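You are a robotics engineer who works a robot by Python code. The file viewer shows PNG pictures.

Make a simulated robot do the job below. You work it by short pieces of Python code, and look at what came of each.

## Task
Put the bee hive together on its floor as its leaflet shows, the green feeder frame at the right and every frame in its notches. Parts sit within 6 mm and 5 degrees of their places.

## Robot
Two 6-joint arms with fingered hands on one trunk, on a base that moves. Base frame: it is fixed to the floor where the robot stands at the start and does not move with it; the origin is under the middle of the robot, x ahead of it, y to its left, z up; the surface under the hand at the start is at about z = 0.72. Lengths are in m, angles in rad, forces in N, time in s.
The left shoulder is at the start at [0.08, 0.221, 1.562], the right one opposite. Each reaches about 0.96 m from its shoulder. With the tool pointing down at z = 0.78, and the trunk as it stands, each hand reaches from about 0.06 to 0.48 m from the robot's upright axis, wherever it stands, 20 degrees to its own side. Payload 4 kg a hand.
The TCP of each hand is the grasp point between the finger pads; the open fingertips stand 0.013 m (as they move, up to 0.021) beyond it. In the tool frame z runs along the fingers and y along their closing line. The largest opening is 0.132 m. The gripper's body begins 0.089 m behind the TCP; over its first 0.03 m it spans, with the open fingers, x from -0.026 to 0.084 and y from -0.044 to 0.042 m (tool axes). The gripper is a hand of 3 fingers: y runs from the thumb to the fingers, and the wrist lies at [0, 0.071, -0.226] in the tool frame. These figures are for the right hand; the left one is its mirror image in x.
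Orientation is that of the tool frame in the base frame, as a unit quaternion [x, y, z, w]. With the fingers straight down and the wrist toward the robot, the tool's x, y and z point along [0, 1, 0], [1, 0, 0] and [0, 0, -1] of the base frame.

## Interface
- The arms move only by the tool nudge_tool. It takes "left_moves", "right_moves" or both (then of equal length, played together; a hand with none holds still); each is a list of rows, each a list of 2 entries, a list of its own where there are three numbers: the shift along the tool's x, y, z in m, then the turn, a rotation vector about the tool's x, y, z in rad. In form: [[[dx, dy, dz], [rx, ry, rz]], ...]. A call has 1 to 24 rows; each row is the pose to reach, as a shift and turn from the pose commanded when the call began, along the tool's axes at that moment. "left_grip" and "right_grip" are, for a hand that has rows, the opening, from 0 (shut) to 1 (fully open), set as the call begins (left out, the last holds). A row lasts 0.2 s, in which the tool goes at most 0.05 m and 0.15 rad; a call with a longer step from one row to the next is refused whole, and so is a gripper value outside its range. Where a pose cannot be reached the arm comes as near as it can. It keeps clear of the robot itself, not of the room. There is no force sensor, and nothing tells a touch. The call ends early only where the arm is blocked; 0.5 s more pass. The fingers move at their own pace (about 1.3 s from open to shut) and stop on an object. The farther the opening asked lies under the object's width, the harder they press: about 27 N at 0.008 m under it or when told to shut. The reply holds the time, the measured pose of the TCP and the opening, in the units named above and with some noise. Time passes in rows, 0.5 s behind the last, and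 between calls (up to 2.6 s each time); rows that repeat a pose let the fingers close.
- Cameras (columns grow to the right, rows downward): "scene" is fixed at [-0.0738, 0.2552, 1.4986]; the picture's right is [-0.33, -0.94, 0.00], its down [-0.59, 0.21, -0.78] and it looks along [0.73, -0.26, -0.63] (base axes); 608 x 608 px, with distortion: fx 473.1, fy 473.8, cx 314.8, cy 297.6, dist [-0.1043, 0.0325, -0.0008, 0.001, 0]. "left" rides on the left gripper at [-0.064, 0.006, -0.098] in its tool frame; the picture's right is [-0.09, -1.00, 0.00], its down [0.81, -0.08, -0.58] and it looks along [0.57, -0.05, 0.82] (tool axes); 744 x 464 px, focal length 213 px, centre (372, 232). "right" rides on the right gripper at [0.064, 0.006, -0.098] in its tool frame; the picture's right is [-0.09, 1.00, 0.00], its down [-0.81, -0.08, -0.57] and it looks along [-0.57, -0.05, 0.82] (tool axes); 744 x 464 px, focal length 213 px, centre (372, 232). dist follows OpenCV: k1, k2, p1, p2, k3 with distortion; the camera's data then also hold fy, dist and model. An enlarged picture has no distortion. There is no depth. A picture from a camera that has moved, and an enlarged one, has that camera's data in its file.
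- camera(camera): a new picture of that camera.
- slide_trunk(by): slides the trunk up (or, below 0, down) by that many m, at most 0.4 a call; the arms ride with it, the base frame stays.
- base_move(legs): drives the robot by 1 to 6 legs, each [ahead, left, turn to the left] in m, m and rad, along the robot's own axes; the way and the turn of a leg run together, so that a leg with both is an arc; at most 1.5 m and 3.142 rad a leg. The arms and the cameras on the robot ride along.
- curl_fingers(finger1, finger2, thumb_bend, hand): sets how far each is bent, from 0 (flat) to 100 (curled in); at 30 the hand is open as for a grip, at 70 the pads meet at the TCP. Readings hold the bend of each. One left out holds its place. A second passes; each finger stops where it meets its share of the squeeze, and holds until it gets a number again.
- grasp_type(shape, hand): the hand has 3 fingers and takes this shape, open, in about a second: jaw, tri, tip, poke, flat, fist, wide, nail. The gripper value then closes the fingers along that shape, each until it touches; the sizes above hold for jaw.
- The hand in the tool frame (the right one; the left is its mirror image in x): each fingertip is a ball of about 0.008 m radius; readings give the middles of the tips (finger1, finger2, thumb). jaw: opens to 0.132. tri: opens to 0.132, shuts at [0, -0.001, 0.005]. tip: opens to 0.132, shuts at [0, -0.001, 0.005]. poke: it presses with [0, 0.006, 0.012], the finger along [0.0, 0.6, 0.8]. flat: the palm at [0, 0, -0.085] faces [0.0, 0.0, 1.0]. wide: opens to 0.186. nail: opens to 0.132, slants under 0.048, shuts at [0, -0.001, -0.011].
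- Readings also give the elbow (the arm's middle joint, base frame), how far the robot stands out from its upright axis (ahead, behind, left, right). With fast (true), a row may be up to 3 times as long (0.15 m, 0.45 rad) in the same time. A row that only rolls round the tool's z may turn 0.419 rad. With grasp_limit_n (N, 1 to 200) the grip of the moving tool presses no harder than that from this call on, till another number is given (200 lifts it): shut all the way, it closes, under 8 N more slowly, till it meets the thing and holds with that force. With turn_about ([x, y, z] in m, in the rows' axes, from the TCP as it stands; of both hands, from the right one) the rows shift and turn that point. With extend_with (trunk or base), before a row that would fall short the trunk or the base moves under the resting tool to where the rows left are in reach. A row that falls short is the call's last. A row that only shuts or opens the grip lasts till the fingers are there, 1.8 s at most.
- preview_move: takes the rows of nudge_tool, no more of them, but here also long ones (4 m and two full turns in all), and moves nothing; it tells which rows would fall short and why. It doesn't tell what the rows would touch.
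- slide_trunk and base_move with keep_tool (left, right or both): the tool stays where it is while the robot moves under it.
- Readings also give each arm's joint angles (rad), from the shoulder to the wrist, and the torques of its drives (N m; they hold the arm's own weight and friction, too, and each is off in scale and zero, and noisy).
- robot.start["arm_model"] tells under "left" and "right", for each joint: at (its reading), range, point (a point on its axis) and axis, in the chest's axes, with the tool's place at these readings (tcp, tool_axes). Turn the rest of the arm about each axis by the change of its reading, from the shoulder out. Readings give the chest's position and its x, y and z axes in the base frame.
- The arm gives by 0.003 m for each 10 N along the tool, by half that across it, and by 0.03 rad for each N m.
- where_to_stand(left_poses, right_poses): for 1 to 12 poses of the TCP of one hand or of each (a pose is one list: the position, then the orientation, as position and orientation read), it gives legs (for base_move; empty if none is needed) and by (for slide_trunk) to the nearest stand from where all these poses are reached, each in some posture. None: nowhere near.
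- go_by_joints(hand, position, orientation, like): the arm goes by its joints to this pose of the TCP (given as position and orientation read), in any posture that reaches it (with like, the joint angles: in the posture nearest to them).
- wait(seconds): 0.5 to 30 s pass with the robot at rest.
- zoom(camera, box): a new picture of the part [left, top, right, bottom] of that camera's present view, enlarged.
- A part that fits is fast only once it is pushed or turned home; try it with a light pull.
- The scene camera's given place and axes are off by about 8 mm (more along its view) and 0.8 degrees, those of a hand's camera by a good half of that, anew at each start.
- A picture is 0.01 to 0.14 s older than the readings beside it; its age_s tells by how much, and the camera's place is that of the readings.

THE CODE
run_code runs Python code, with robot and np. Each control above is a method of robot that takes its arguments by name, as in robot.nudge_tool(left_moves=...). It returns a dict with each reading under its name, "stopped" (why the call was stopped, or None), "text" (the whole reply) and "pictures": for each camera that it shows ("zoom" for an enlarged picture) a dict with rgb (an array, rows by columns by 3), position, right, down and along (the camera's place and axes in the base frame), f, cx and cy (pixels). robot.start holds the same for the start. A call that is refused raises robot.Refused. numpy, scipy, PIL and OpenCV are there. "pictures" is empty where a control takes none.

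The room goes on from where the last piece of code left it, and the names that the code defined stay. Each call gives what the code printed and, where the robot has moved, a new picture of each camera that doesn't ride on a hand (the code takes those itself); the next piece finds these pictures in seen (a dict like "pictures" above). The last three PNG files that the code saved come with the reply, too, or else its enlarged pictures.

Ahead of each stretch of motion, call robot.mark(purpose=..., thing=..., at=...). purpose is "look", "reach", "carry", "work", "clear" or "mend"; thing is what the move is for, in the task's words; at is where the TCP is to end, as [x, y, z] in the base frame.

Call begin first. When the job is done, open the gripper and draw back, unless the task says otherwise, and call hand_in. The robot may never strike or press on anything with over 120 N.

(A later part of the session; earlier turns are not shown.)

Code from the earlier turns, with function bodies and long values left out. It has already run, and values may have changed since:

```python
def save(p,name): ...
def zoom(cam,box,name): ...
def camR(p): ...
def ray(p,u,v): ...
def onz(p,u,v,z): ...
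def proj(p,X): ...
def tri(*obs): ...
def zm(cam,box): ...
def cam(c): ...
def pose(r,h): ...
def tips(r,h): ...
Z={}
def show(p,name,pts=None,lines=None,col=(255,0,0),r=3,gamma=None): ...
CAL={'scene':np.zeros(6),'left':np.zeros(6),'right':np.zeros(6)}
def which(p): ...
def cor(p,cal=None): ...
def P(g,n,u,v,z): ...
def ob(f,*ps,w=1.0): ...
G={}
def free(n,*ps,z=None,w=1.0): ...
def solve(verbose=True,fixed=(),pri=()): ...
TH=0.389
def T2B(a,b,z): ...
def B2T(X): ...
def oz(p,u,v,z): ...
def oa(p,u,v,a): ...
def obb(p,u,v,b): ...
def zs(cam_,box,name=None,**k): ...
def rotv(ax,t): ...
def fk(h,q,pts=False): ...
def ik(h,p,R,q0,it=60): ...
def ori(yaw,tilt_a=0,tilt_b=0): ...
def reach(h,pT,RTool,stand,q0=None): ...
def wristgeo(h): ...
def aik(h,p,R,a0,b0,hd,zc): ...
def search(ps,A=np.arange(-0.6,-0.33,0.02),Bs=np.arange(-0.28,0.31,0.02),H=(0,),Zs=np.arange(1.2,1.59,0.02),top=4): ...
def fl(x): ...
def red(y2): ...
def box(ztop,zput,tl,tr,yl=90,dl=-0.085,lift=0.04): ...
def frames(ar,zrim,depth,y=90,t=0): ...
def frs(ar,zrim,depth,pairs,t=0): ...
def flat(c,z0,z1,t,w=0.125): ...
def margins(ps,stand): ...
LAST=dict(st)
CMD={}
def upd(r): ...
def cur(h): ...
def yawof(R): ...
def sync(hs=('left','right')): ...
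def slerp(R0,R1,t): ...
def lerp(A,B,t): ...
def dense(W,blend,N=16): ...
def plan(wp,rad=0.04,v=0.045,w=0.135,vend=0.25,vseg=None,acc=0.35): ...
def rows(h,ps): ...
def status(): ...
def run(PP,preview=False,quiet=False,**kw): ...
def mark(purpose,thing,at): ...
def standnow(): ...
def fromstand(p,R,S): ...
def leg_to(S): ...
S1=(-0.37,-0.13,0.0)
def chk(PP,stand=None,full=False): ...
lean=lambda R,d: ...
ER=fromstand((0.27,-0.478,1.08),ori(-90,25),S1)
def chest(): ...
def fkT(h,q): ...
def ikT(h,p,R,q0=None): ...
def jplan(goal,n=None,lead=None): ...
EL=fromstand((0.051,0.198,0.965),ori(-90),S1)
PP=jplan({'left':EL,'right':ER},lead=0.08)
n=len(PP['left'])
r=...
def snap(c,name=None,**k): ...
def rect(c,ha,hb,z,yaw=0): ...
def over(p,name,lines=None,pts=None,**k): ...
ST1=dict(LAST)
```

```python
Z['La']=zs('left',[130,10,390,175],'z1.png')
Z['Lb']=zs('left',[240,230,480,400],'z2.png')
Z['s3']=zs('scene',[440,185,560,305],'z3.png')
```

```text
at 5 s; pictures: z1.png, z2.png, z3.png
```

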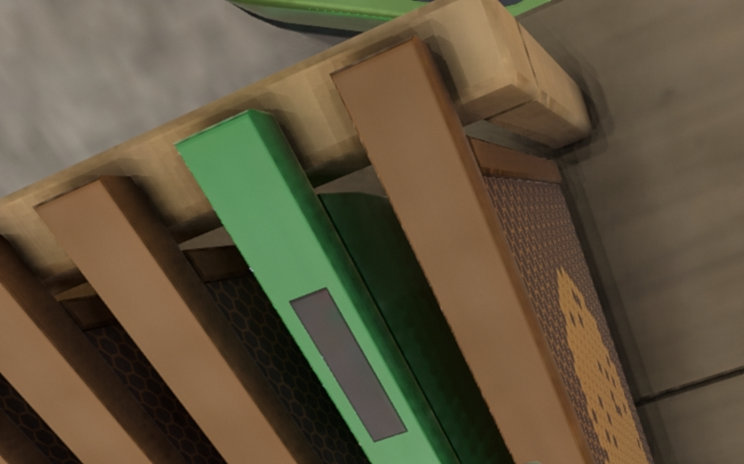

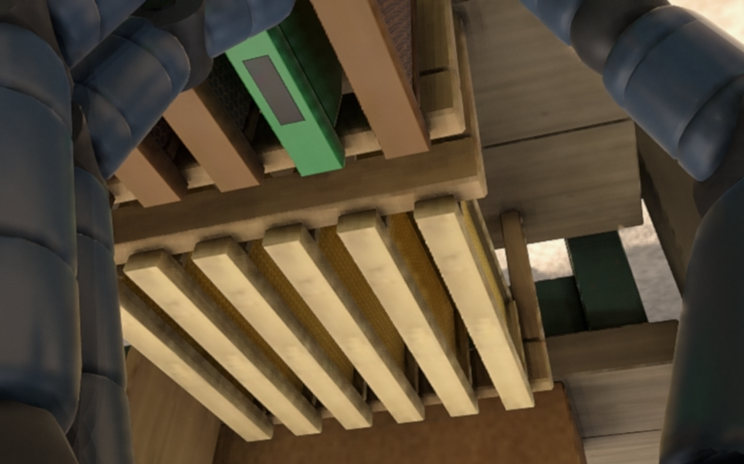

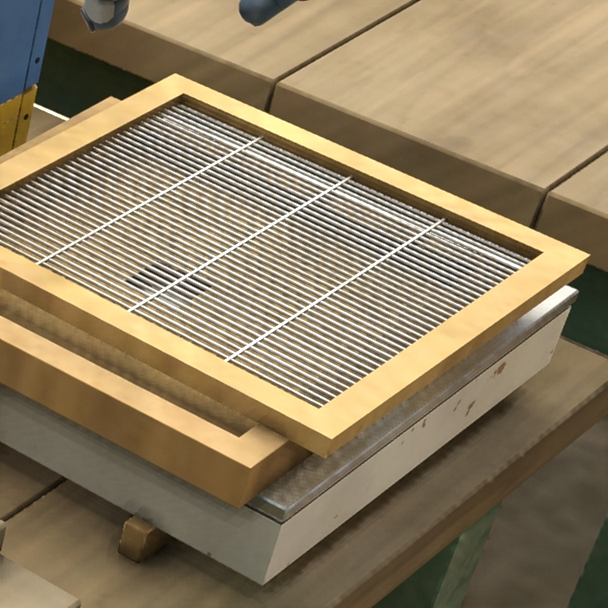

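```python
def again(n,z,*ps,w=1.0): ob(lambda g:np.array([g[n+'X'],g[n+'Y'],g[z]]),*ps,w=w)
for i,q in enumerate([(408,431),(373,441),(290,302),(327,288)]): again('pb%d'%i,'zg',('La',*q),w=0.7)
for i,q in enumerate([(305,120),(280,125),(243,62),(268,55)]): again('pa%d'%i,'zg',('Lb',*q),w=0.7)
for i,q in enumerate([(416,39),(331,74),(248,110),(175,145),(102,179),(35,207)]): again('fb%d'%i,'zfr',('La',*q),w=0.4)
again('n2','n2Z',('Rb',377,44));again('n1','n1Z',('Rb',383,87))
ob(lambda g:P(g,'F',-g['FW'],g['FL'],g['Fz1']),('Ra',474,126),w=0.7)
ob(lambda g:P(g,'F',g['FW'],g['FL'],g['Fz1']),('Rb',253,73),w=0.7)
ob(lambda g:P(g,'F',g['FW'],-g['FL']-g['FA'],g['Fz0']),('Rb',438,435),w=0.7)
ob(lambda g:P(g,'F',g['FS'],-g['FL'],g['Fz1']),('Rb',349,419),w=0.7)
ob(lambda g:P(g,'F',g['FS'],-g['FL']+g['FSw'],g['Fz1']),('Rb',339,404),w=0.7)
ob(lambda g:P(g,'C',-g['CW'],g['CL'],g['Cz1']),('Rb',395,80))
ob(lambda g:P(g,'C',g['CW'],g['CL'],g['Cz1']),('s3',109,96))
ob(lambda g:P(g,'C',-g['CW']+g['Cr'],g['CL']-g['Cr'],g['Cz1']),('Rb',431,93))
for su,sv,o,i in [(-1,1,[('Rb',455,66),('Rc',34,110)],[('Rb',491,81),('Rc',71,124)]),(1,-1,[('Rc',544,303),('s3',590,254)],[('Rc',510,292),('s3',544,252)]),(1,1,[('s3',177,73)],[('s3',184,93)]),(-1,-1,[('s3',331,440)],[('s3',319,408)])]:
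    ob(lambda g,su=su,sv=sv:P(g,'E',su*g['EW'],sv*g['EL'],g['Ez1']),*o)
    ob(lambda g,su=su,sv=sv:P(g,'E',su*(g['EW']-g['Er']),sv*(g['EL']-g['Er']),g['Ez1']),*i)
X=T2B(0.051,0.198,0); G.update(Dx=X[0],Dy=X[1],Dt=TH,DW=0.008,DL=0.068,Dz=0.739)
for su,sv,o in [(-1,1,[('Ra',468,218),('red',173,237)]),(1,1,[('Ra',489,208),('red',208,220)]),(1,-1,[('Ra',593,396),('red',418,405)]),(-1,-1,[('Ra',571,401)])]:
    ob(lambda g,su=su,sv=sv:P(g,'D',su*g['DW'],sv*g['DL'],g['Dz']),*o)
t1=tips(ST1,'right')
for X,o in zip(t1,[(272,398),(302,450),(121,452)]): ob(lambda g,X=X:X,('t2',*o),w=0.4)
def summary():
    for n in 'FCERBD': print(n,B2T([G[n+'x'],G[n+'y'],0])[:2],'yaw %.2f'%np.degrees(G[n+'t']-TH),{k:round(float(v),4) for k,v in G.items() if k[0]==n and k[1:] not in('x','y','t')})
    print({k:round(float(G[k]),4) for k in ('zg','zfr','zt')},CAL)
solve(verbose=False); summary()
```

```text
F [0.0017 0.0001] yaw 0.21 {'FW': 0.1336, 'FL': 0.1339, 'Fz1': 0.7857, 'Fz0': 0.7658, 'FA': 0.0496, 'FS': 0.0709, 'FSw': 0.0154}
C [-0.0751 -0.3546] yaw -0.39 {'CW': 0.1338, 'CL': 0.1347, 'Cz1': 0.8204, 'Cz0': 0.795, 'Cr': 0.0183}
E [-0.0957 -0.3883] yaw -1.14 {'EW': 0.131, 'EL': 0.136, 'Ez1': 0.833, 'Er': 0.0181}
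R [-0.0759 -0.3911] yaw -0.49 {'RW': 0.1515, 'RL': 0.1508, 'Rz0': 0.7439}
B [ 0.2422 -0.3526] yaw 0.34 {'BW': 0.1326, 'BL': 0.1347, 'Bz1': 0.9693, 'Bz0': 0.8103}
D [0.051  0.2011] yaw -2.92 {'DW': 0.0087, 'DL': 0.068, 'Dz': 0.7406}
{'zg': 0.8817, 'zfr': 0.8812, 'zt': 0.7195} {'scene': array([-0.0002, -0.0015, -0.0115, -0.0181,  0.0021,  0.0009]), 'left': array([-0.0007,  0.0031,  0.0038,  0.0004,  0.0016,  0.0028]), 'right': array([ 0.0006, -0.0014,  0.0041,  0.0054,  0.007 , -0.0045])}
at 5 s; pictures: none, as the robot has not moved
```

```python
def drive(S,**kw):
    r=upd(robot.base_move(legs=[leg_to(S)],**kw)); 
    if r['stopped']: print('STOPPED',r['text'])
    sync(); status(); return r
r=drive(S1)
Z['L2']=snap('left'); Z['R2']=snap('right')
def obj(n): return np.r_[B2T([G[n+'x'],G[n+'y'],0])[:2],G[n+'t']-TH]
def orect(n,z=None):
    o=obj(n); return rect(o,G[n+'L'],G[n+'W'],z or G.get(n+'z1',G.get(n+'z')),o[2])
over(Z['L2'],'z1.png',orect('D')+orect('F')+sum([rect((-0.083,0.3075+0.0432*i),.125,.0107,.881) for i in range(6)],[]))
over(Z['R2'],'z2.png',orect('B')+orect('E')+orect('F'))
```

```text
left [0.0508 0.1977 0.9643] yaw -89.7 w 0.0433 err [0. 0. 0.] [0. 0. 0.] q [ 0.11  -0.129  1.829 -0.693 -1.597 -1.733]
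right [ 0.2746 -0.4785  1.0814] yaw -90.1 w 0.0537 err [0. 0. 0.] [0. 0. 0.] q [ 0.405  0.34   1.534  0.817 -1.735  1.21 ]
base [-0.3622 -0.1308] 0.52 chest z 1.5626 t 8.5
at 9 s; pictures: scene, z1.png, z2.png
```

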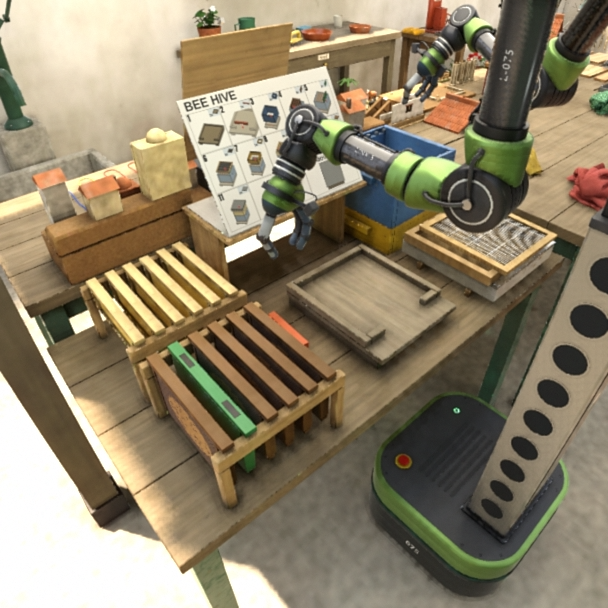

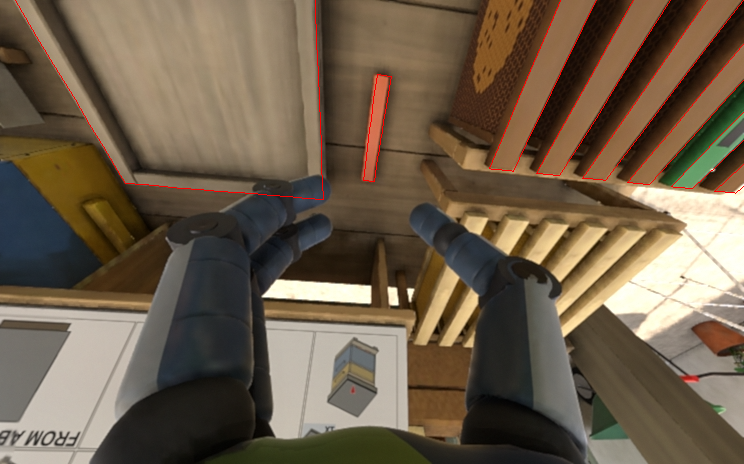

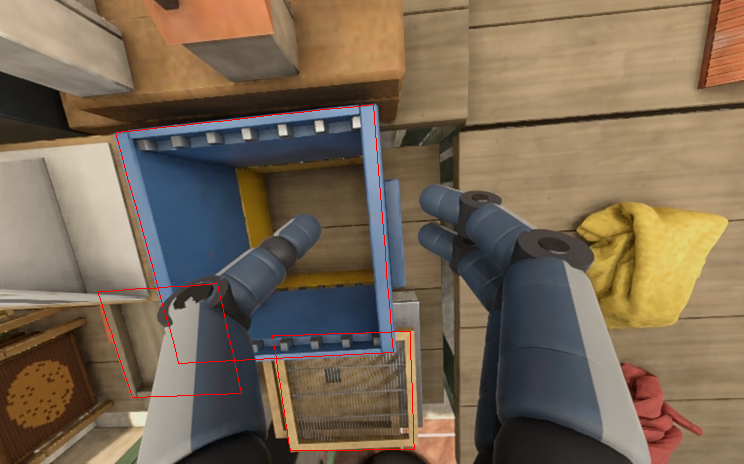

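```python
a=zs('scene',[172,80,282,190],'z1.png')
Z['Lc']=zs('left',[270,60,490,200]); over(Z['Lc'],'z2.png',orect('D')+orect('F'))
Z['Rd']=zs('right',[90,90,410,290]); over(Z['Rd'],'z3.png',orect('B'))
```

```text
at 9 s; pictures: z1.png, z2.png, z3.png
```

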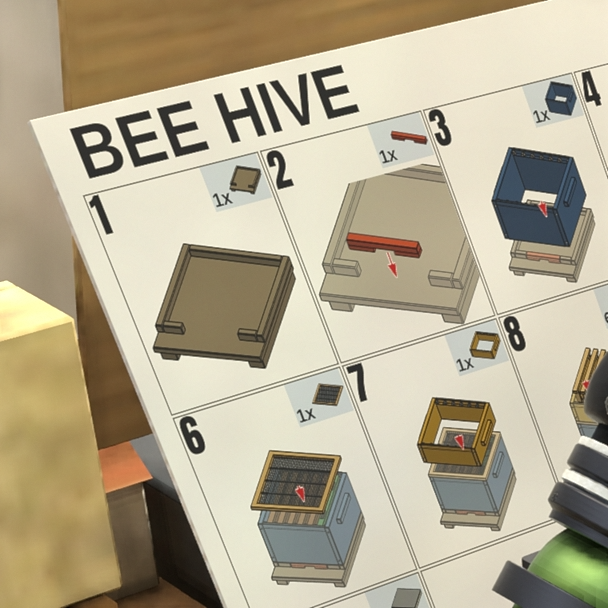

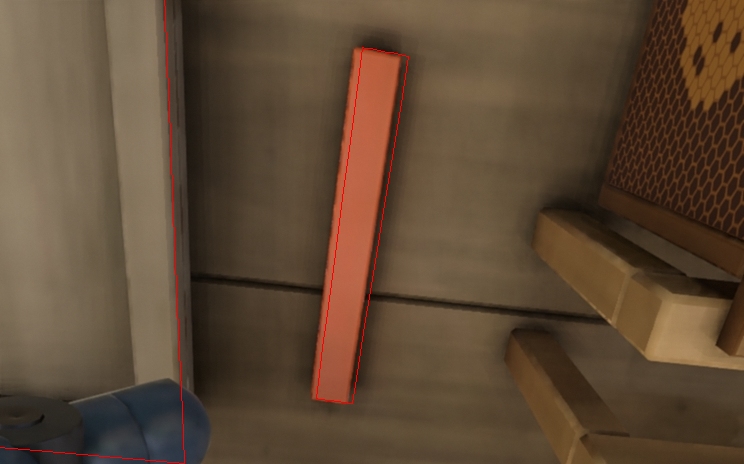

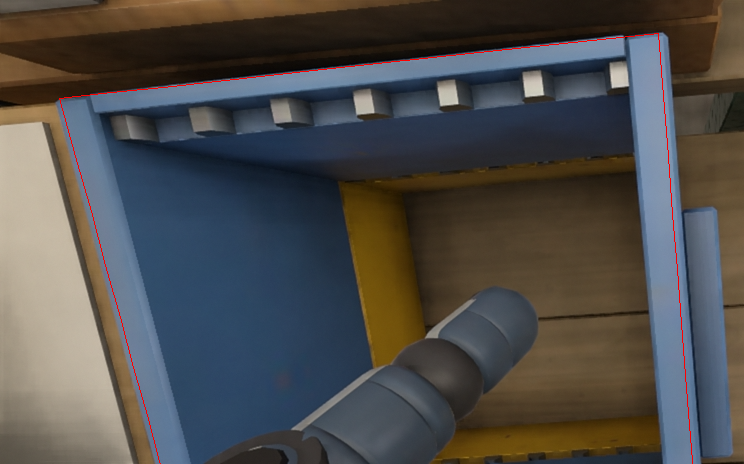

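```python
a=zs('scene',[208,140,252,184],'z1.png')
a=zs('scene',[222,100,268,146],'z2.png')
a=zs('right',[0,100,200,340],'z3.png')
```

```text
at 9 s; pictures: z1.png, z2.png, z3.png
```

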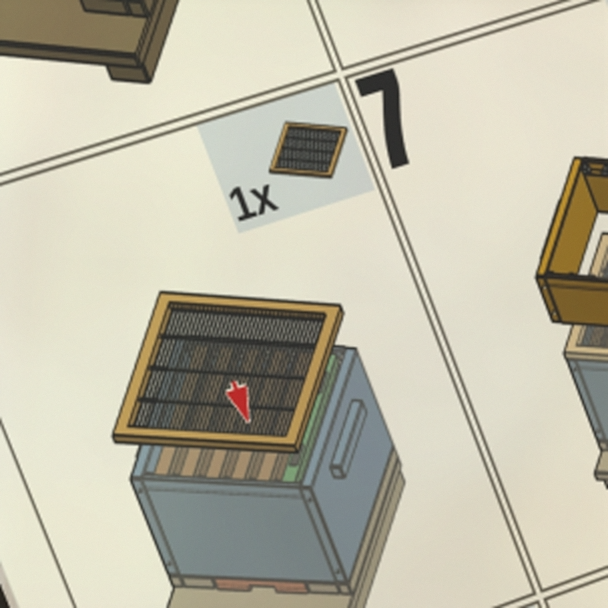

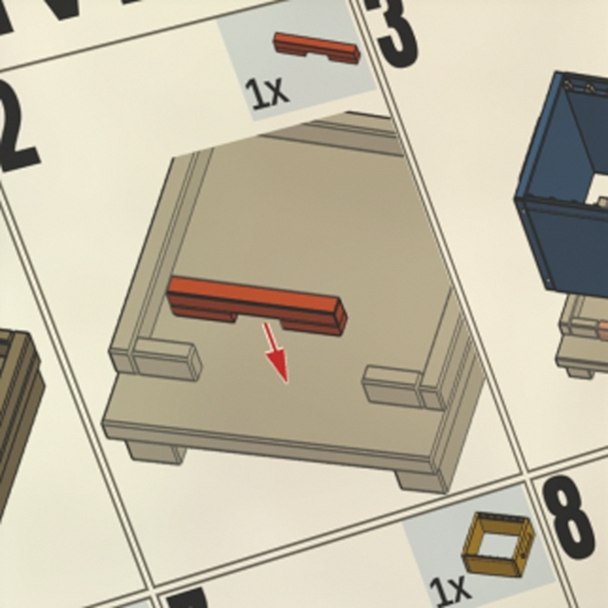

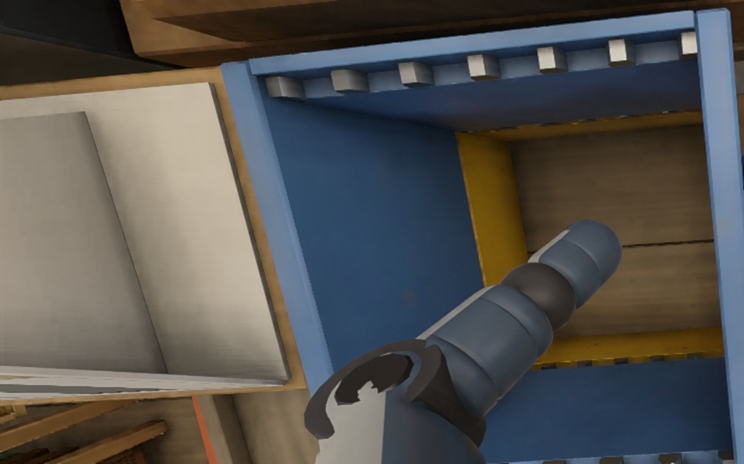

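```python
Z['Re']=a
for su,sv,o in [(-1,1,(349,404)),(1,1,(311,399)),(1,-1,(353,46)),(-1,-1,(402,55))]:
    ob(lambda g,su=su,sv=sv:P(g,'D',su*g['DW'],sv*g['DL'],g['Dz']),('Lc',*o))
ob(lambda g:P(g,'B',-g['BW'],g['BL'],g['Bz1']),('Rd',58,97),('Re',221,62),w=0.6)
ob(lambda g:P(g,'B',g['BW'],g['BL'],g['Bz1']),('Rd',666,32),('Re',728,8),w=0.6)
ob(lambda g:P(g,'B',g['BW'],-g['BL'],g['Bz1']),('R2',394,353),w=2)
solve(verbose=False); summary()
def triT(*o):
    X,e=tri(*[(cor(Z[p] if isinstance(p,str) else p),u,v) for p,u,v in o]); return B2T(X),e
print('ledge corner',triT(('Re',305,388),('b1',108,343)),'leaflet corner',triT(('Re',286,382),('b1',88,335)))
print('ledge left',triT(('L2',415,311),('tl',508,82)))
print('leaflet top', triT(('le',406,24),('R2',0,303)))
over(Z['Lc'],'z1.png',orect('D')+orect('F'))
```

```text
F [ 0.0022 -0.0005] yaw 0.07 {'FW': 0.1338, 'FL': 0.134, 'Fz1': 0.7852, 'Fz0': 0.7653, 'FA': 0.0496, 'FS': 0.0711, 'FSw': 0.0154}
C [-0.0755 -0.3551] yaw -0.55 {'CW': 0.134, 'CL': 0.1348, 'Cz1': 0.8203, 'Cz0': 0.795, 'Cr': 0.0183}
E [-0.0962 -0.3887] yaw -1.30 {'EW': 0.1312, 'EL': 0.136, 'Ez1': 0.833, 'Er': 0.0181}
R [-0.0762 -0.3919] yaw -0.64 {'RW': 0.1519, 'RL': 0.1508, 'Rz0': 0.7439}
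B [ 0.2421 -0.3539] yaw 0.21 {'BW': 0.1332, 'BL': 0.1349, 'Bz1': 0.9696, 'Bz0': 0.8104}
D [0.052  0.1998] yaw -2.77 {'DW': 0.0088, 'DL': 0.0683, 'Dz': 0.7397}
{'zg': 0.8827, 'zfr': 0.8821, 'zt': 0.7198} {'scene': array([-0.0034, -0.0003, -0.0106, -0.0168,  0.0049,  0.0019]), 'left': array([-0.    ,  0.0033,  0.0038, -0.0014,  0.0003,  0.0056]), 'right': array([ 0.0005, -0.0008,  0.0048,  0.008 ,  0.0078, -0.0025])}
ledge corner (array([ 0.1781, -0.1826,  0.9406]), [0.0006, 0.0006]) leaflet corner (array([ 0.1855, -0.1751,  0.9448]), [0.0, 0.0])
ledge left (array([0.1803, 0.2526, 0.9339]), [0.0033, 0.0033])
leaflet top (array([ 0.3015, -0.2328,  1.1428]), [0.083, 0.083])
at 9 s; pictures: z1.png
```

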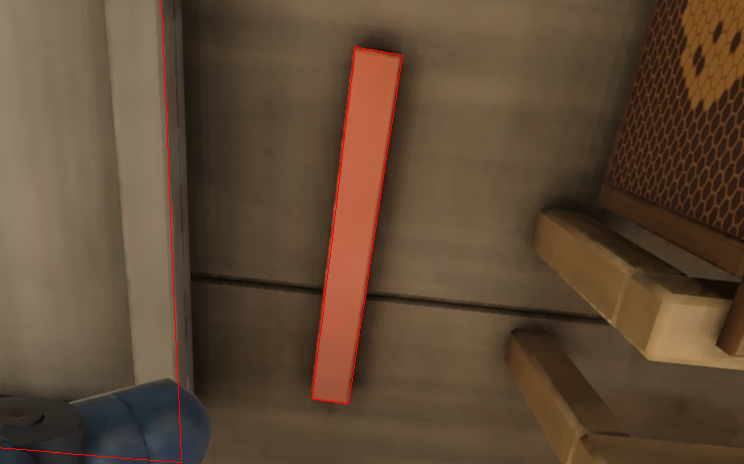

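```python
Z['h1']=zs('scene',[245,170,335,260],'z1.png'); Z['h2']=zs('left',[130,150,600,443],'z2.png')
over(Z['h1'],'z1.png',pts=[B2T(x) for x in tips(LAST,'left')])
```

```text
at 9 s; pictures: z2.png, z1.png
```

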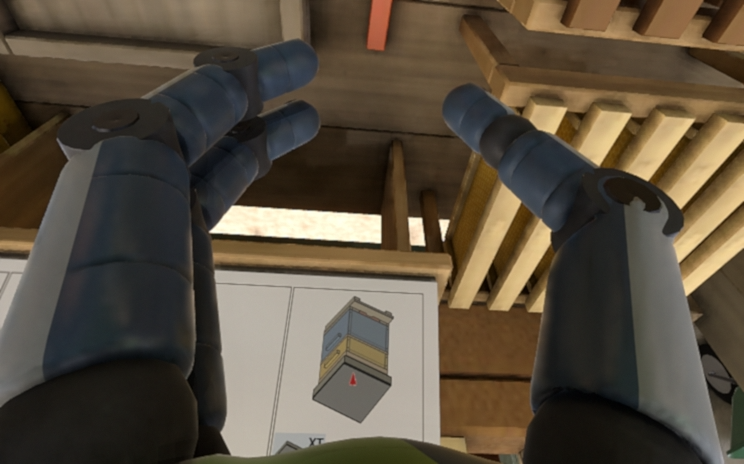

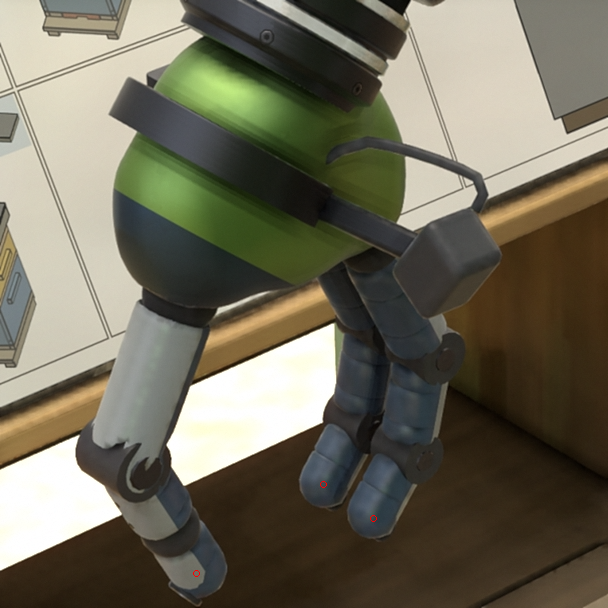

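```python
def intool(h,X):
    p,R=cur(h); return R.T@(np.array(X)-p)
for n,a_,b_ in [('f mid knuckle',(451,358),(114,124)),('f distal',(428,463),(224,58)),('thumb knuckle',(146,476),(632,195))]:
    X,e=triT(('h1',*a_),('h2',*b_)); print(n,intool('left',X),e)
print(LAST['left_fingertips'])
```

```text
f mid knuckle [-0.0184  0.0558 -0.0442] [0.0001, 0.0001]
f distal [-0.0181  0.0473 -0.0103] [0.0004, 0.0004]
thumb knuckle [-0.0094 -0.0535 -0.0451] [0.0, 0.0]
[[-0.0118, 0.0296, 0.0054], [0.013, 0.0307, 0.0055], [-0.0006, -0.0312, 0.0038]]
at 9 s; pictures: none, as the robot has not moved
```

```python
D=obj('D'); yD=np.degrees(D[2])
def oriy(yaw,roll=0,pitch=0):
    "tool pointing down with closing line at yaw; roll: fingertips lean toward tool +y; pitch: lean toward tool +x"
    return ori(yaw)@rotv([1,0,0],-np.radians(roll))@rotv([0,1,0],np.radians(pitch))
Rg=oriy(-90+yD,4); print(Rg)
pg=np.array([D[0],D[1]+0.0003,0.7378])
PP=plan({'left':[(pg+[0,0.003,0.07],Rg),(pg,Rg)]},rad=0.03,vseg=[0.045,0.025])
chk(PP); r=run(PP,preview=True)
if 'every row' in r['text']:
    r=run(PP,left_grip=0.235)
    Z['L3']=snap('left'); over(Z['L3'],'z1.png',orect('D')+orect('F'))
    a=zs('scene',[245,250,345,350],'z2.png')
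```

```text
[[ 0.9988 -0.0482 -0.0034]
 [-0.0484 -0.9964 -0.0697]
 [ 0.      0.0698 -0.9976]]
left min margin 0.15 at row 8 of 8; max pitch 1.55; min elbow z 1.19
8 rows; every row is in reach
left fingertips at the last pose, as now bent (base frame): [[0.697, 0.014, 0.736], [0.72, 0.022, 0.736], [0.688, 0.075, 0.733]]
8 rows
left [0.0525 0.2007 0.7376] yaw -92.6 w 0.0307 err [ 0.0004  0.0006 -0.0002] [-0.001  0.002  0.003] q [ 0.164  0.098  0.876 -0.763 -0.981 -1.342]
right [ 0.2737 -0.4772  1.0818] yaw -90.1 w 0.0537 err [-0.0009  0.0013  0.0004] [0. 0. 0.] q [ 0.405  0.339  1.536  0.817 -1.735  1.21 ]
base [-0.3622 -0.1308] 0.52 chest z 1.5625 t 10.6
at 11 s; pictures: scene, z1.png, z2.png
```

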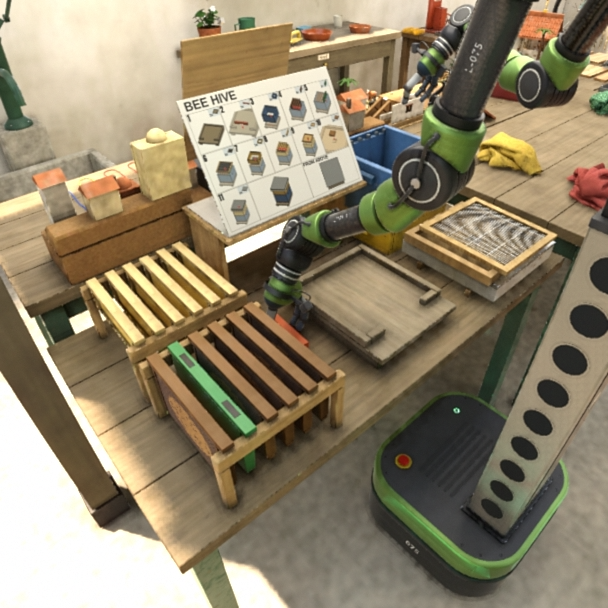

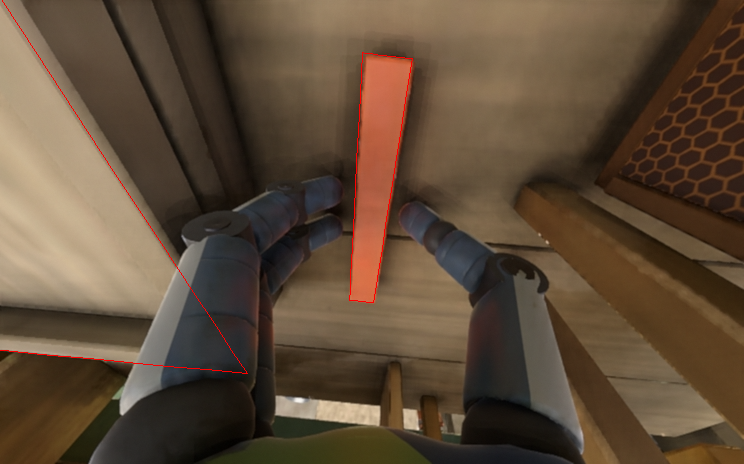

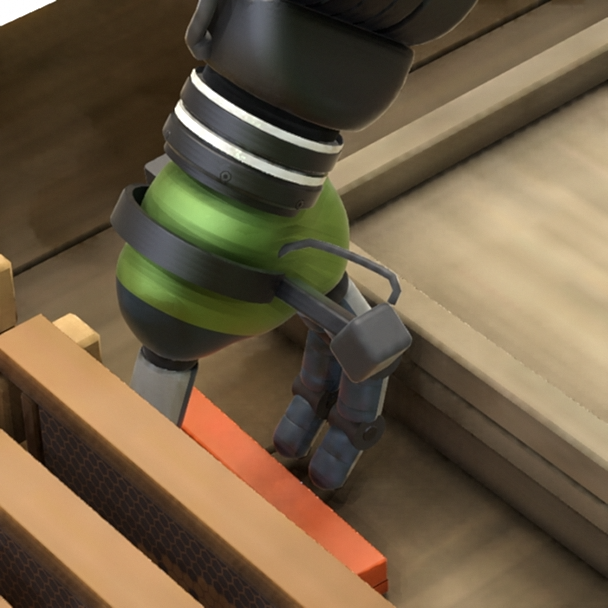

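```python
Z['Ld']=zs('left',[160,40,600,315],'z3.png')
def hold(hs,n=1,**kw):
    return run({h:[CMD[h]]*n for h in hs},**kw)
F=obj('F')
Rp=oriy(0+np.degrees(F[2]),4); pp=np.array([F[0]-G['FL']+0.008,F[1],0.7378+G['Fz0']-G['zt']])
PP=plan({'left':[(pg+[0,0.002,0.078],Rg),(np.array([-0.02,0.11,0.818]),oriy(-55,4)),(pp+[0,0,0.028],Rp)]},rad=[0.025,0.06])
chk(PP); r=run(PP,preview=True)
if 'every row' in r['text']:
    hold(['left'],left_grip=0,grasp_limit_n=14)
    print(LAST['left_fingertips'],LAST['left_bend'])
    Z['Le']=zs('left',[160,40,600,315],'z1.png')
    if 0.012<LAST['left_width']<0.022:
        mark('carry','red entrance block',pp)
        run(PP)
        Z['L4']=snap('left'); over(Z['L4'],'z2.png',orect('F'))
```

```text
left min margin 0.14 at row 12 of 16; max pitch 1.87; min elbow z 1.19
16 rows; every row is in reach
left fingertips at the last pose, as now bent (base frame): [[0.638, -0.208, 0.81], [0.629, -0.185, 0.81], [0.589, -0.215, 0.808]]
1 rows
left [0.0507 0.2007 0.7376] yaw -92.6 w 0.0148 err [-0.0013  0.0006 -0.0002] [-0.001  0.002  0.003] q [ 0.166  0.098  0.876 -0.764 -0.981 -1.342]
right [ 0.2736 -0.4771  1.0819] yaw -90.1 w 0.0537 err [-0.001   0.0014  0.0005] [0. 0. 0.] q [ 0.405  0.339  1.536  0.817 -1.735  1.21 ]
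base [-0.3622 -0.1308] 0.52 chest z 1.5625 t 12.1
[[-0.0121, 0.0147, 0.0053], [0.0127, 0.0155, 0.0052], [-0.0001, -0.0151, 0.0026]] [66.0, 66.0, 66.0]
16 rows
left [-0.1244 -0.0005  0.8126] yaw 0.4 w 0.0148 err [-0.0007  0.      0.0013] [-0.002  0.001  0.006] q [-0.398 -0.312  1.543  0.241 -1.813  0.386]
right [ 0.2736 -0.4775  1.0818] yaw -90.1 w 0.0537 err [-0.001   0.001   0.0004] [0. 0. 0.] q [ 0.405  0.34   1.532  0.817 -1.733  1.208]
base [-0.3622 -0.1308] 0.52 chest z 1.563 t 15.9
at 16 s; pictures: scene, z3.png, z1.png, z2.png
```

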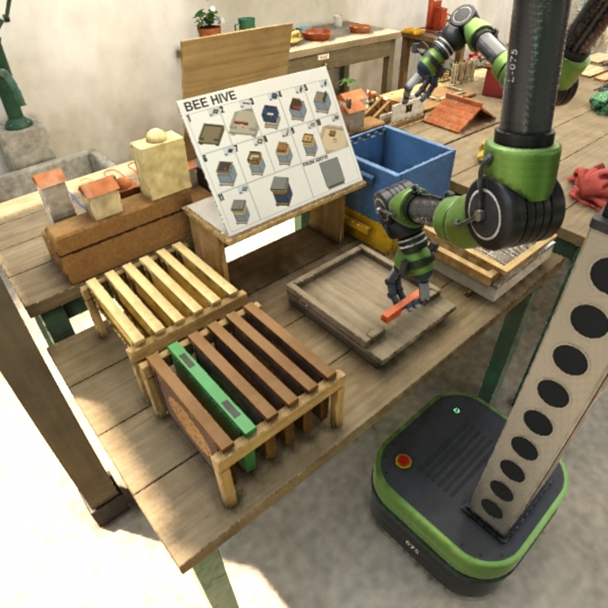

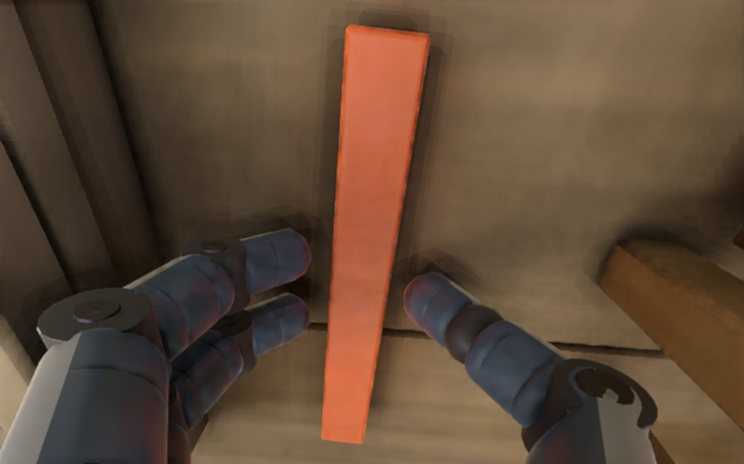

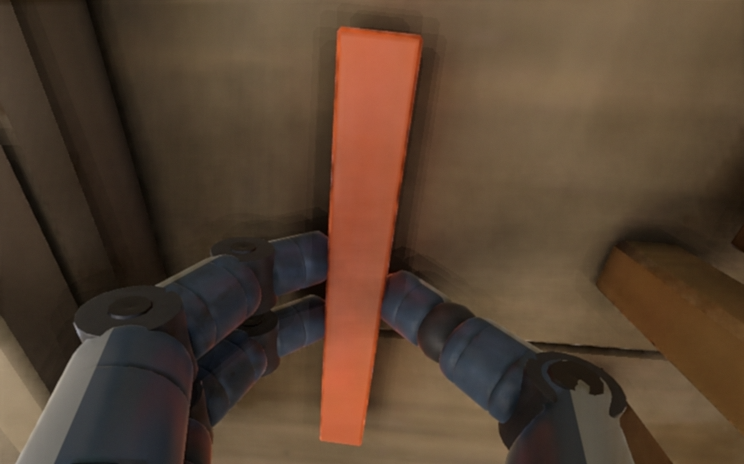

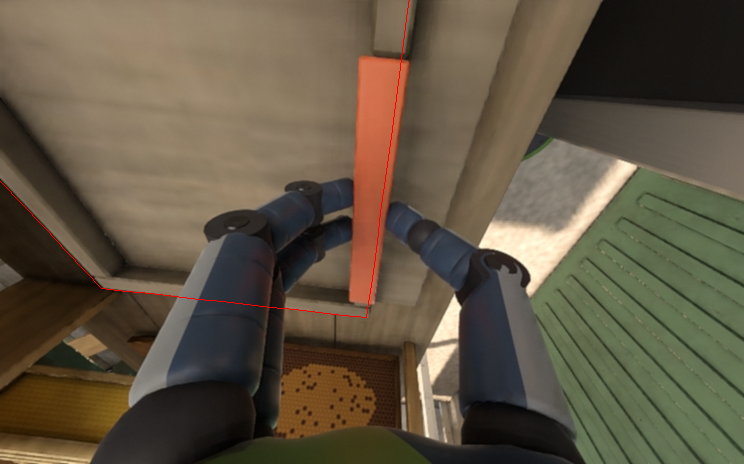

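```python
Z['Lf']=zs('left',[310,10,470,110]); 
def stubs():
    F=obj('F'); return sum([rect((F[0]-G['FL']+G['FSw']/2,F[1]+s*(G['FS']+0.118)/2),G['FSw']/2,(0.118-G['FS'])/2,G['Fz1']) for s in (-1,1)],[])
over(Z['Lf'],'z1.png',stubs())
Z['h3']=zs('scene',[350,255,450,355]); over(Z['h3'],'z2.png',stubs(),pts=[B2T(x) for x in tips(LAST,'left')])
Z['h4']=zs('left',[190,150,550,375],'z3.png')
ST3=dict(LAST)
```

```text
at 16 s; pictures: z1.png, z2.png, z3.png
```

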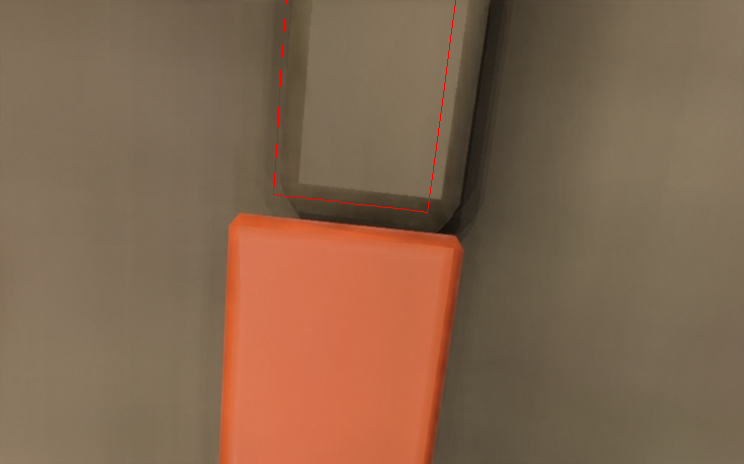

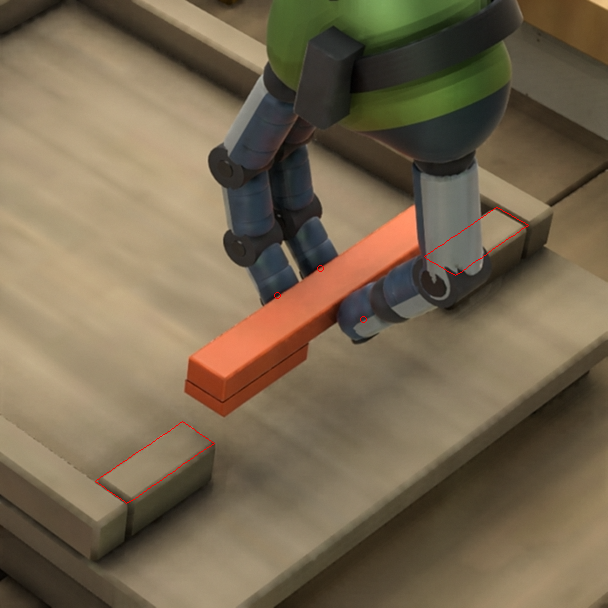

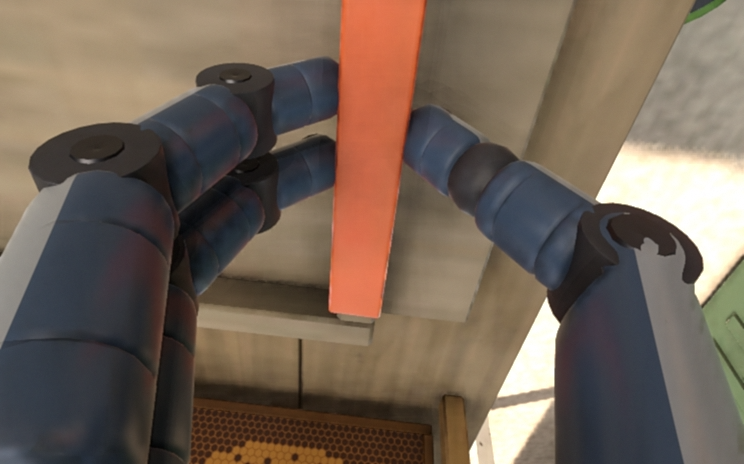

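```python
print('block right end',oz('Lf',230,213,0.8140),oz('Lf',463,237,0.8140))
print('stub end',oz('Lf',283,199,0.7835),oz('Lf',462,217,0.7835))
print('block left end',triT(('h3',189,359),('h4',329,315)),triT(('h3',225,378),('h4',381,318)))
print('left stub',oz('h3',183,422,0.785),oz('h3',214,443,0.785))
for n,a_,b_ in [('f mid knuckle',(226,168),(97,148)),('f distal',(239,250),(235,73)),('thumb distal',(387,299),(482,176))]:
    X,e=triT(('h3',*a_),('h4',*b_)); print(n,intool('left',X),e)
```

```text
block right end [-0.1155 -0.0675  0.814 ] [-0.1335 -0.0676  0.814 ]
stub end [-0.1172 -0.0714  0.7835] [-0.1352 -0.0716  0.7835]
block left end (array([-0.1162,  0.0708,  0.8161]), [0.0003, 0.0003]) (array([-0.1333,  0.0693,  0.8167]), [0.0015, 0.0015])
left stub [-0.1163  0.0704  0.785 ] [-0.1315  0.0704  0.785 ]
f mid knuckle [-0.0038  0.0598 -0.0188] [0.0005, 0.0005]
f distal [-0.0061  0.0434  0.0171] [0.0048, 0.0048]
thumb distal [ 0.0004 -0.0252 -0.0148] [0.002, 0.002]
at 16 s; pictures: none, as the robot has not moved
```

```python
pp2=CMD['left'][0]+[-0.0008,-0.0013,0]; pp2[2]=0.7824
PP=plan({'left':[(pp2+[0,0,0.019],Rp),(pp2,Rp)]},rad=0.005,v=0.012)
run(PP)
Z['Lf']=zs('left',[310,10,470,110]); over(Z['Lf'],'z1.png',stubs())
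Z['h3']=zs('scene',[350,265,450,365]); over(Z['h3'],'z2.png',stubs())
```

```text
5 rows
left [-0.1254 -0.0039  0.7857] yaw 0.3 w 0.0148 err [-0.0009 -0.0022  0.0033] [-0.008  0.002  0.003] q [-0.407 -0.274  1.421  0.244 -1.73   0.372]
right [ 0.2735 -0.4775  1.0818] yaw -90.1 w 0.0537 err [-0.0011  0.001   0.0004] [0. 0. 0.] q [ 0.405  0.34   1.532  0.817 -1.735  1.208]
base [-0.3622 -0.1308] 0.52 chest z 1.563 t 17.4
at 17 s; pictures: scene, z1.png, z2.png
```

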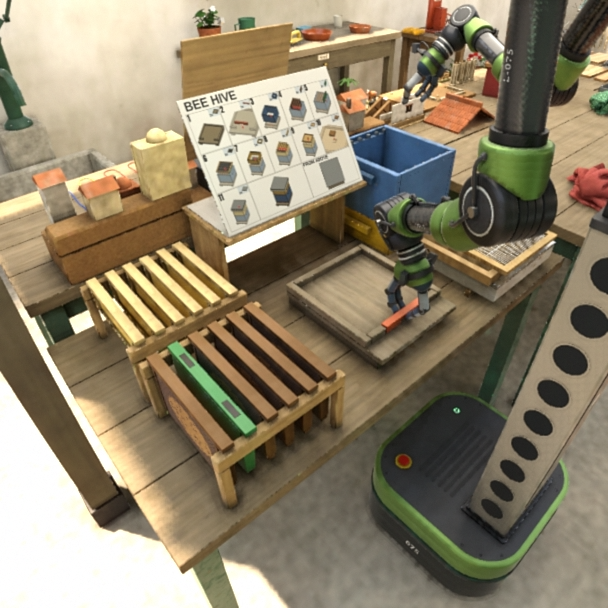

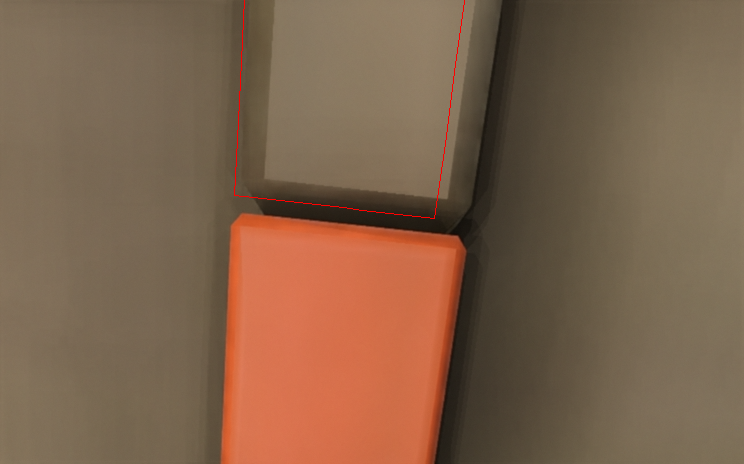

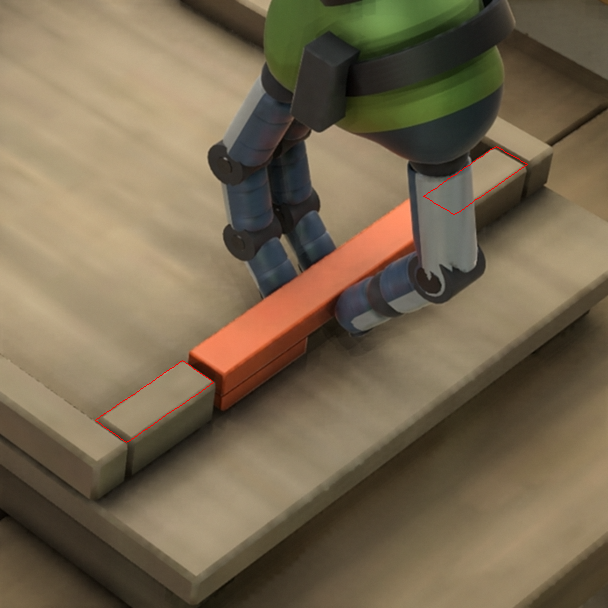

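```python
B=obj('B'); yB=np.degrees(B[2])
def onobj(o,a,b,z): return np.array([o[0],o[1],z])+rotv([0,0,1],o[2])@[a,b,0]
RL=rotv([0,0,1],B[2])@ori(90,25); RR=rotv([0,0,1],B[2])@ori(-90,25)
gL=onobj(B,-0.089,0.1252,G['Bz1']-0.014); gR=onobj(B,0.089,-0.1252,G['Bz1']-0.014)
p0=CMD['left'][0]
PP=plan({'left':[(p0+[0,0,0.04],oriy(3,4)),(np.array([-0.07,-0.07,0.91]),ori(45,14)),(np.array([0.03,-0.21,1.02]),ori(85,24)),(gL+[-0.02,0,0.06],RL)]},rad=[0.02,0.06,0.05])
PP={'left':[CMD['left']]+PP['left']}
chk(PP); r=run(PP,preview=True)
if 'every row' in r['text']:
    mark('clear','red entrance block',p0+[0,0,0.04])
    hold(['left'],left_grip=0.32,quiet=True)
    mark('reach','blue brood box',gL)
    run({'left':PP['left'][1:]})
    Z['L5']=snap('left'); over(Z['L5'],'z1.png',orect('B')+orect('F'))
    Z['h5']=zs('scene',[350,265,450,365]); over(Z['h5'],'z2.png',stubs())
```

```text
left min margin 0.20 at row 3 of 17; max pitch 1.81; min elbow z 1.19
17 rows; every row is in reach
left fingertips at the last pose, as now bent (base frame): [[0.942, -0.3, 1.019], [0.922, -0.309, 1.009], [0.942, -0.333, 1.016]]
16 rows
left [ 0.1305 -0.2276  1.0173] yaw 90.1 w 0.0414 err [-0.0021  0.0014  0.0017] [-0.004 -0.    -0.002] q [-0.66   0.054  1.723  0.368 -1.049  2.005]
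right [ 0.2731 -0.477   1.0818] yaw -90.1 w 0.0537 err [-0.0015  0.0015  0.0004] [0. 0. 0.] q [ 0.405  0.339  1.536  0.817 -1.735  1.21 ]
base [-0.3622 -0.1308] 0.52 chest z 1.5617 t 22.4
at 22 s; pictures: scene, z1.png, z2.png
```

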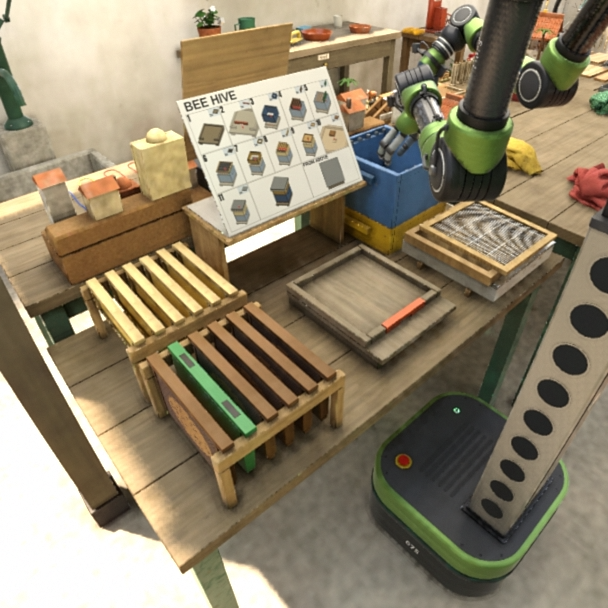

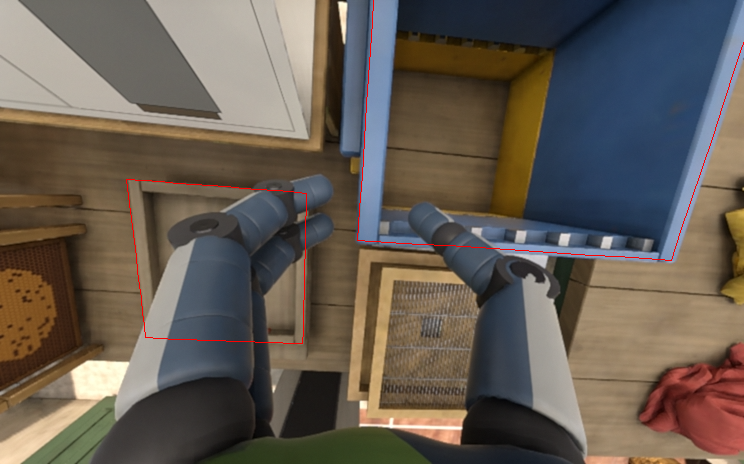

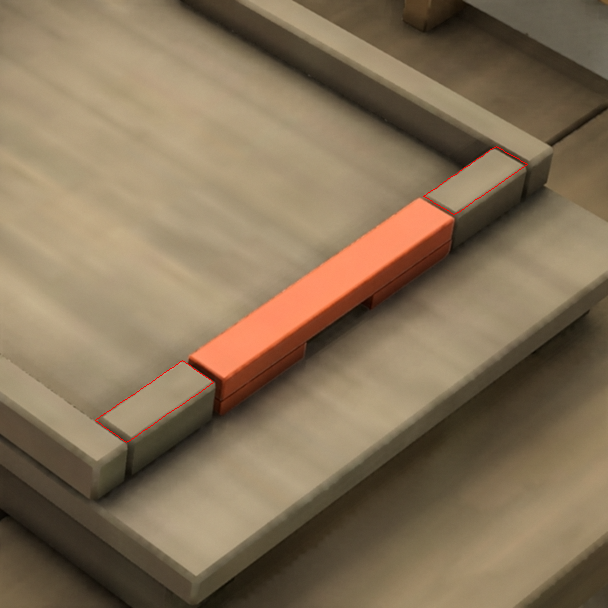

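```python
Z['Lg']=zs('left',[340,120,700,345],'z3.png')
PP=plan({'left':[(gL+[-0.012,0,0.03],RL),(gL,RL)],'right':[(gR+[-0.012,0,0.035],RR),(gR,RR)]},rad=0.02,vseg=[0.04,0.02])
chk(PP); r=run(PP,preview=True)
if 'every row' in r['text']:
    run(PP,left_grip=0.29,right_grip=0.29)
    over(snap('left'),'z1.png',orect('B')); over(snap('right'),'z2.png',orect('B'))
```

```text
left min margin 0.59 at row 6 of 6; max pitch 1.03; min elbow z 1.19
right min margin 0.16 at row 6 of 6; max pitch 1.70; min elbow z 1.22
6 rows; every row is in reach
left fingertips at the last pose, as now bent (base frame): [[0.955, -0.28, 0.959], [0.935, -0.288, 0.949], [0.967, -0.339, 0.955]]
right fingertips at the last pose, as now bent (base frame): [[1.238, -0.5, 0.956], [1.218, -0.508, 0.946], [1.201, -0.439, 0.952]]
6 rows
left [ 0.1521 -0.2298  0.9593] yaw 90.2 w 0.0384 err [-0.0005 -0.0007  0.0037] [-0.003 -0.001  0.001] q [-0.635  0.099  1.496  0.435 -0.892  1.892]
right [ 0.3309 -0.4788  0.9564] yaw -90.1 w 0.0378 err [-0.0007  0.      0.0008] [ 0.001  0.003 -0.005] q [ 0.368  0.527  0.876  0.819 -1.382  0.892]
base [-0.3622 -0.1308] 0.52 chest z 1.5617 t 24.2
at 24 s; pictures: scene, z3.png, z1.png, z2.png
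```

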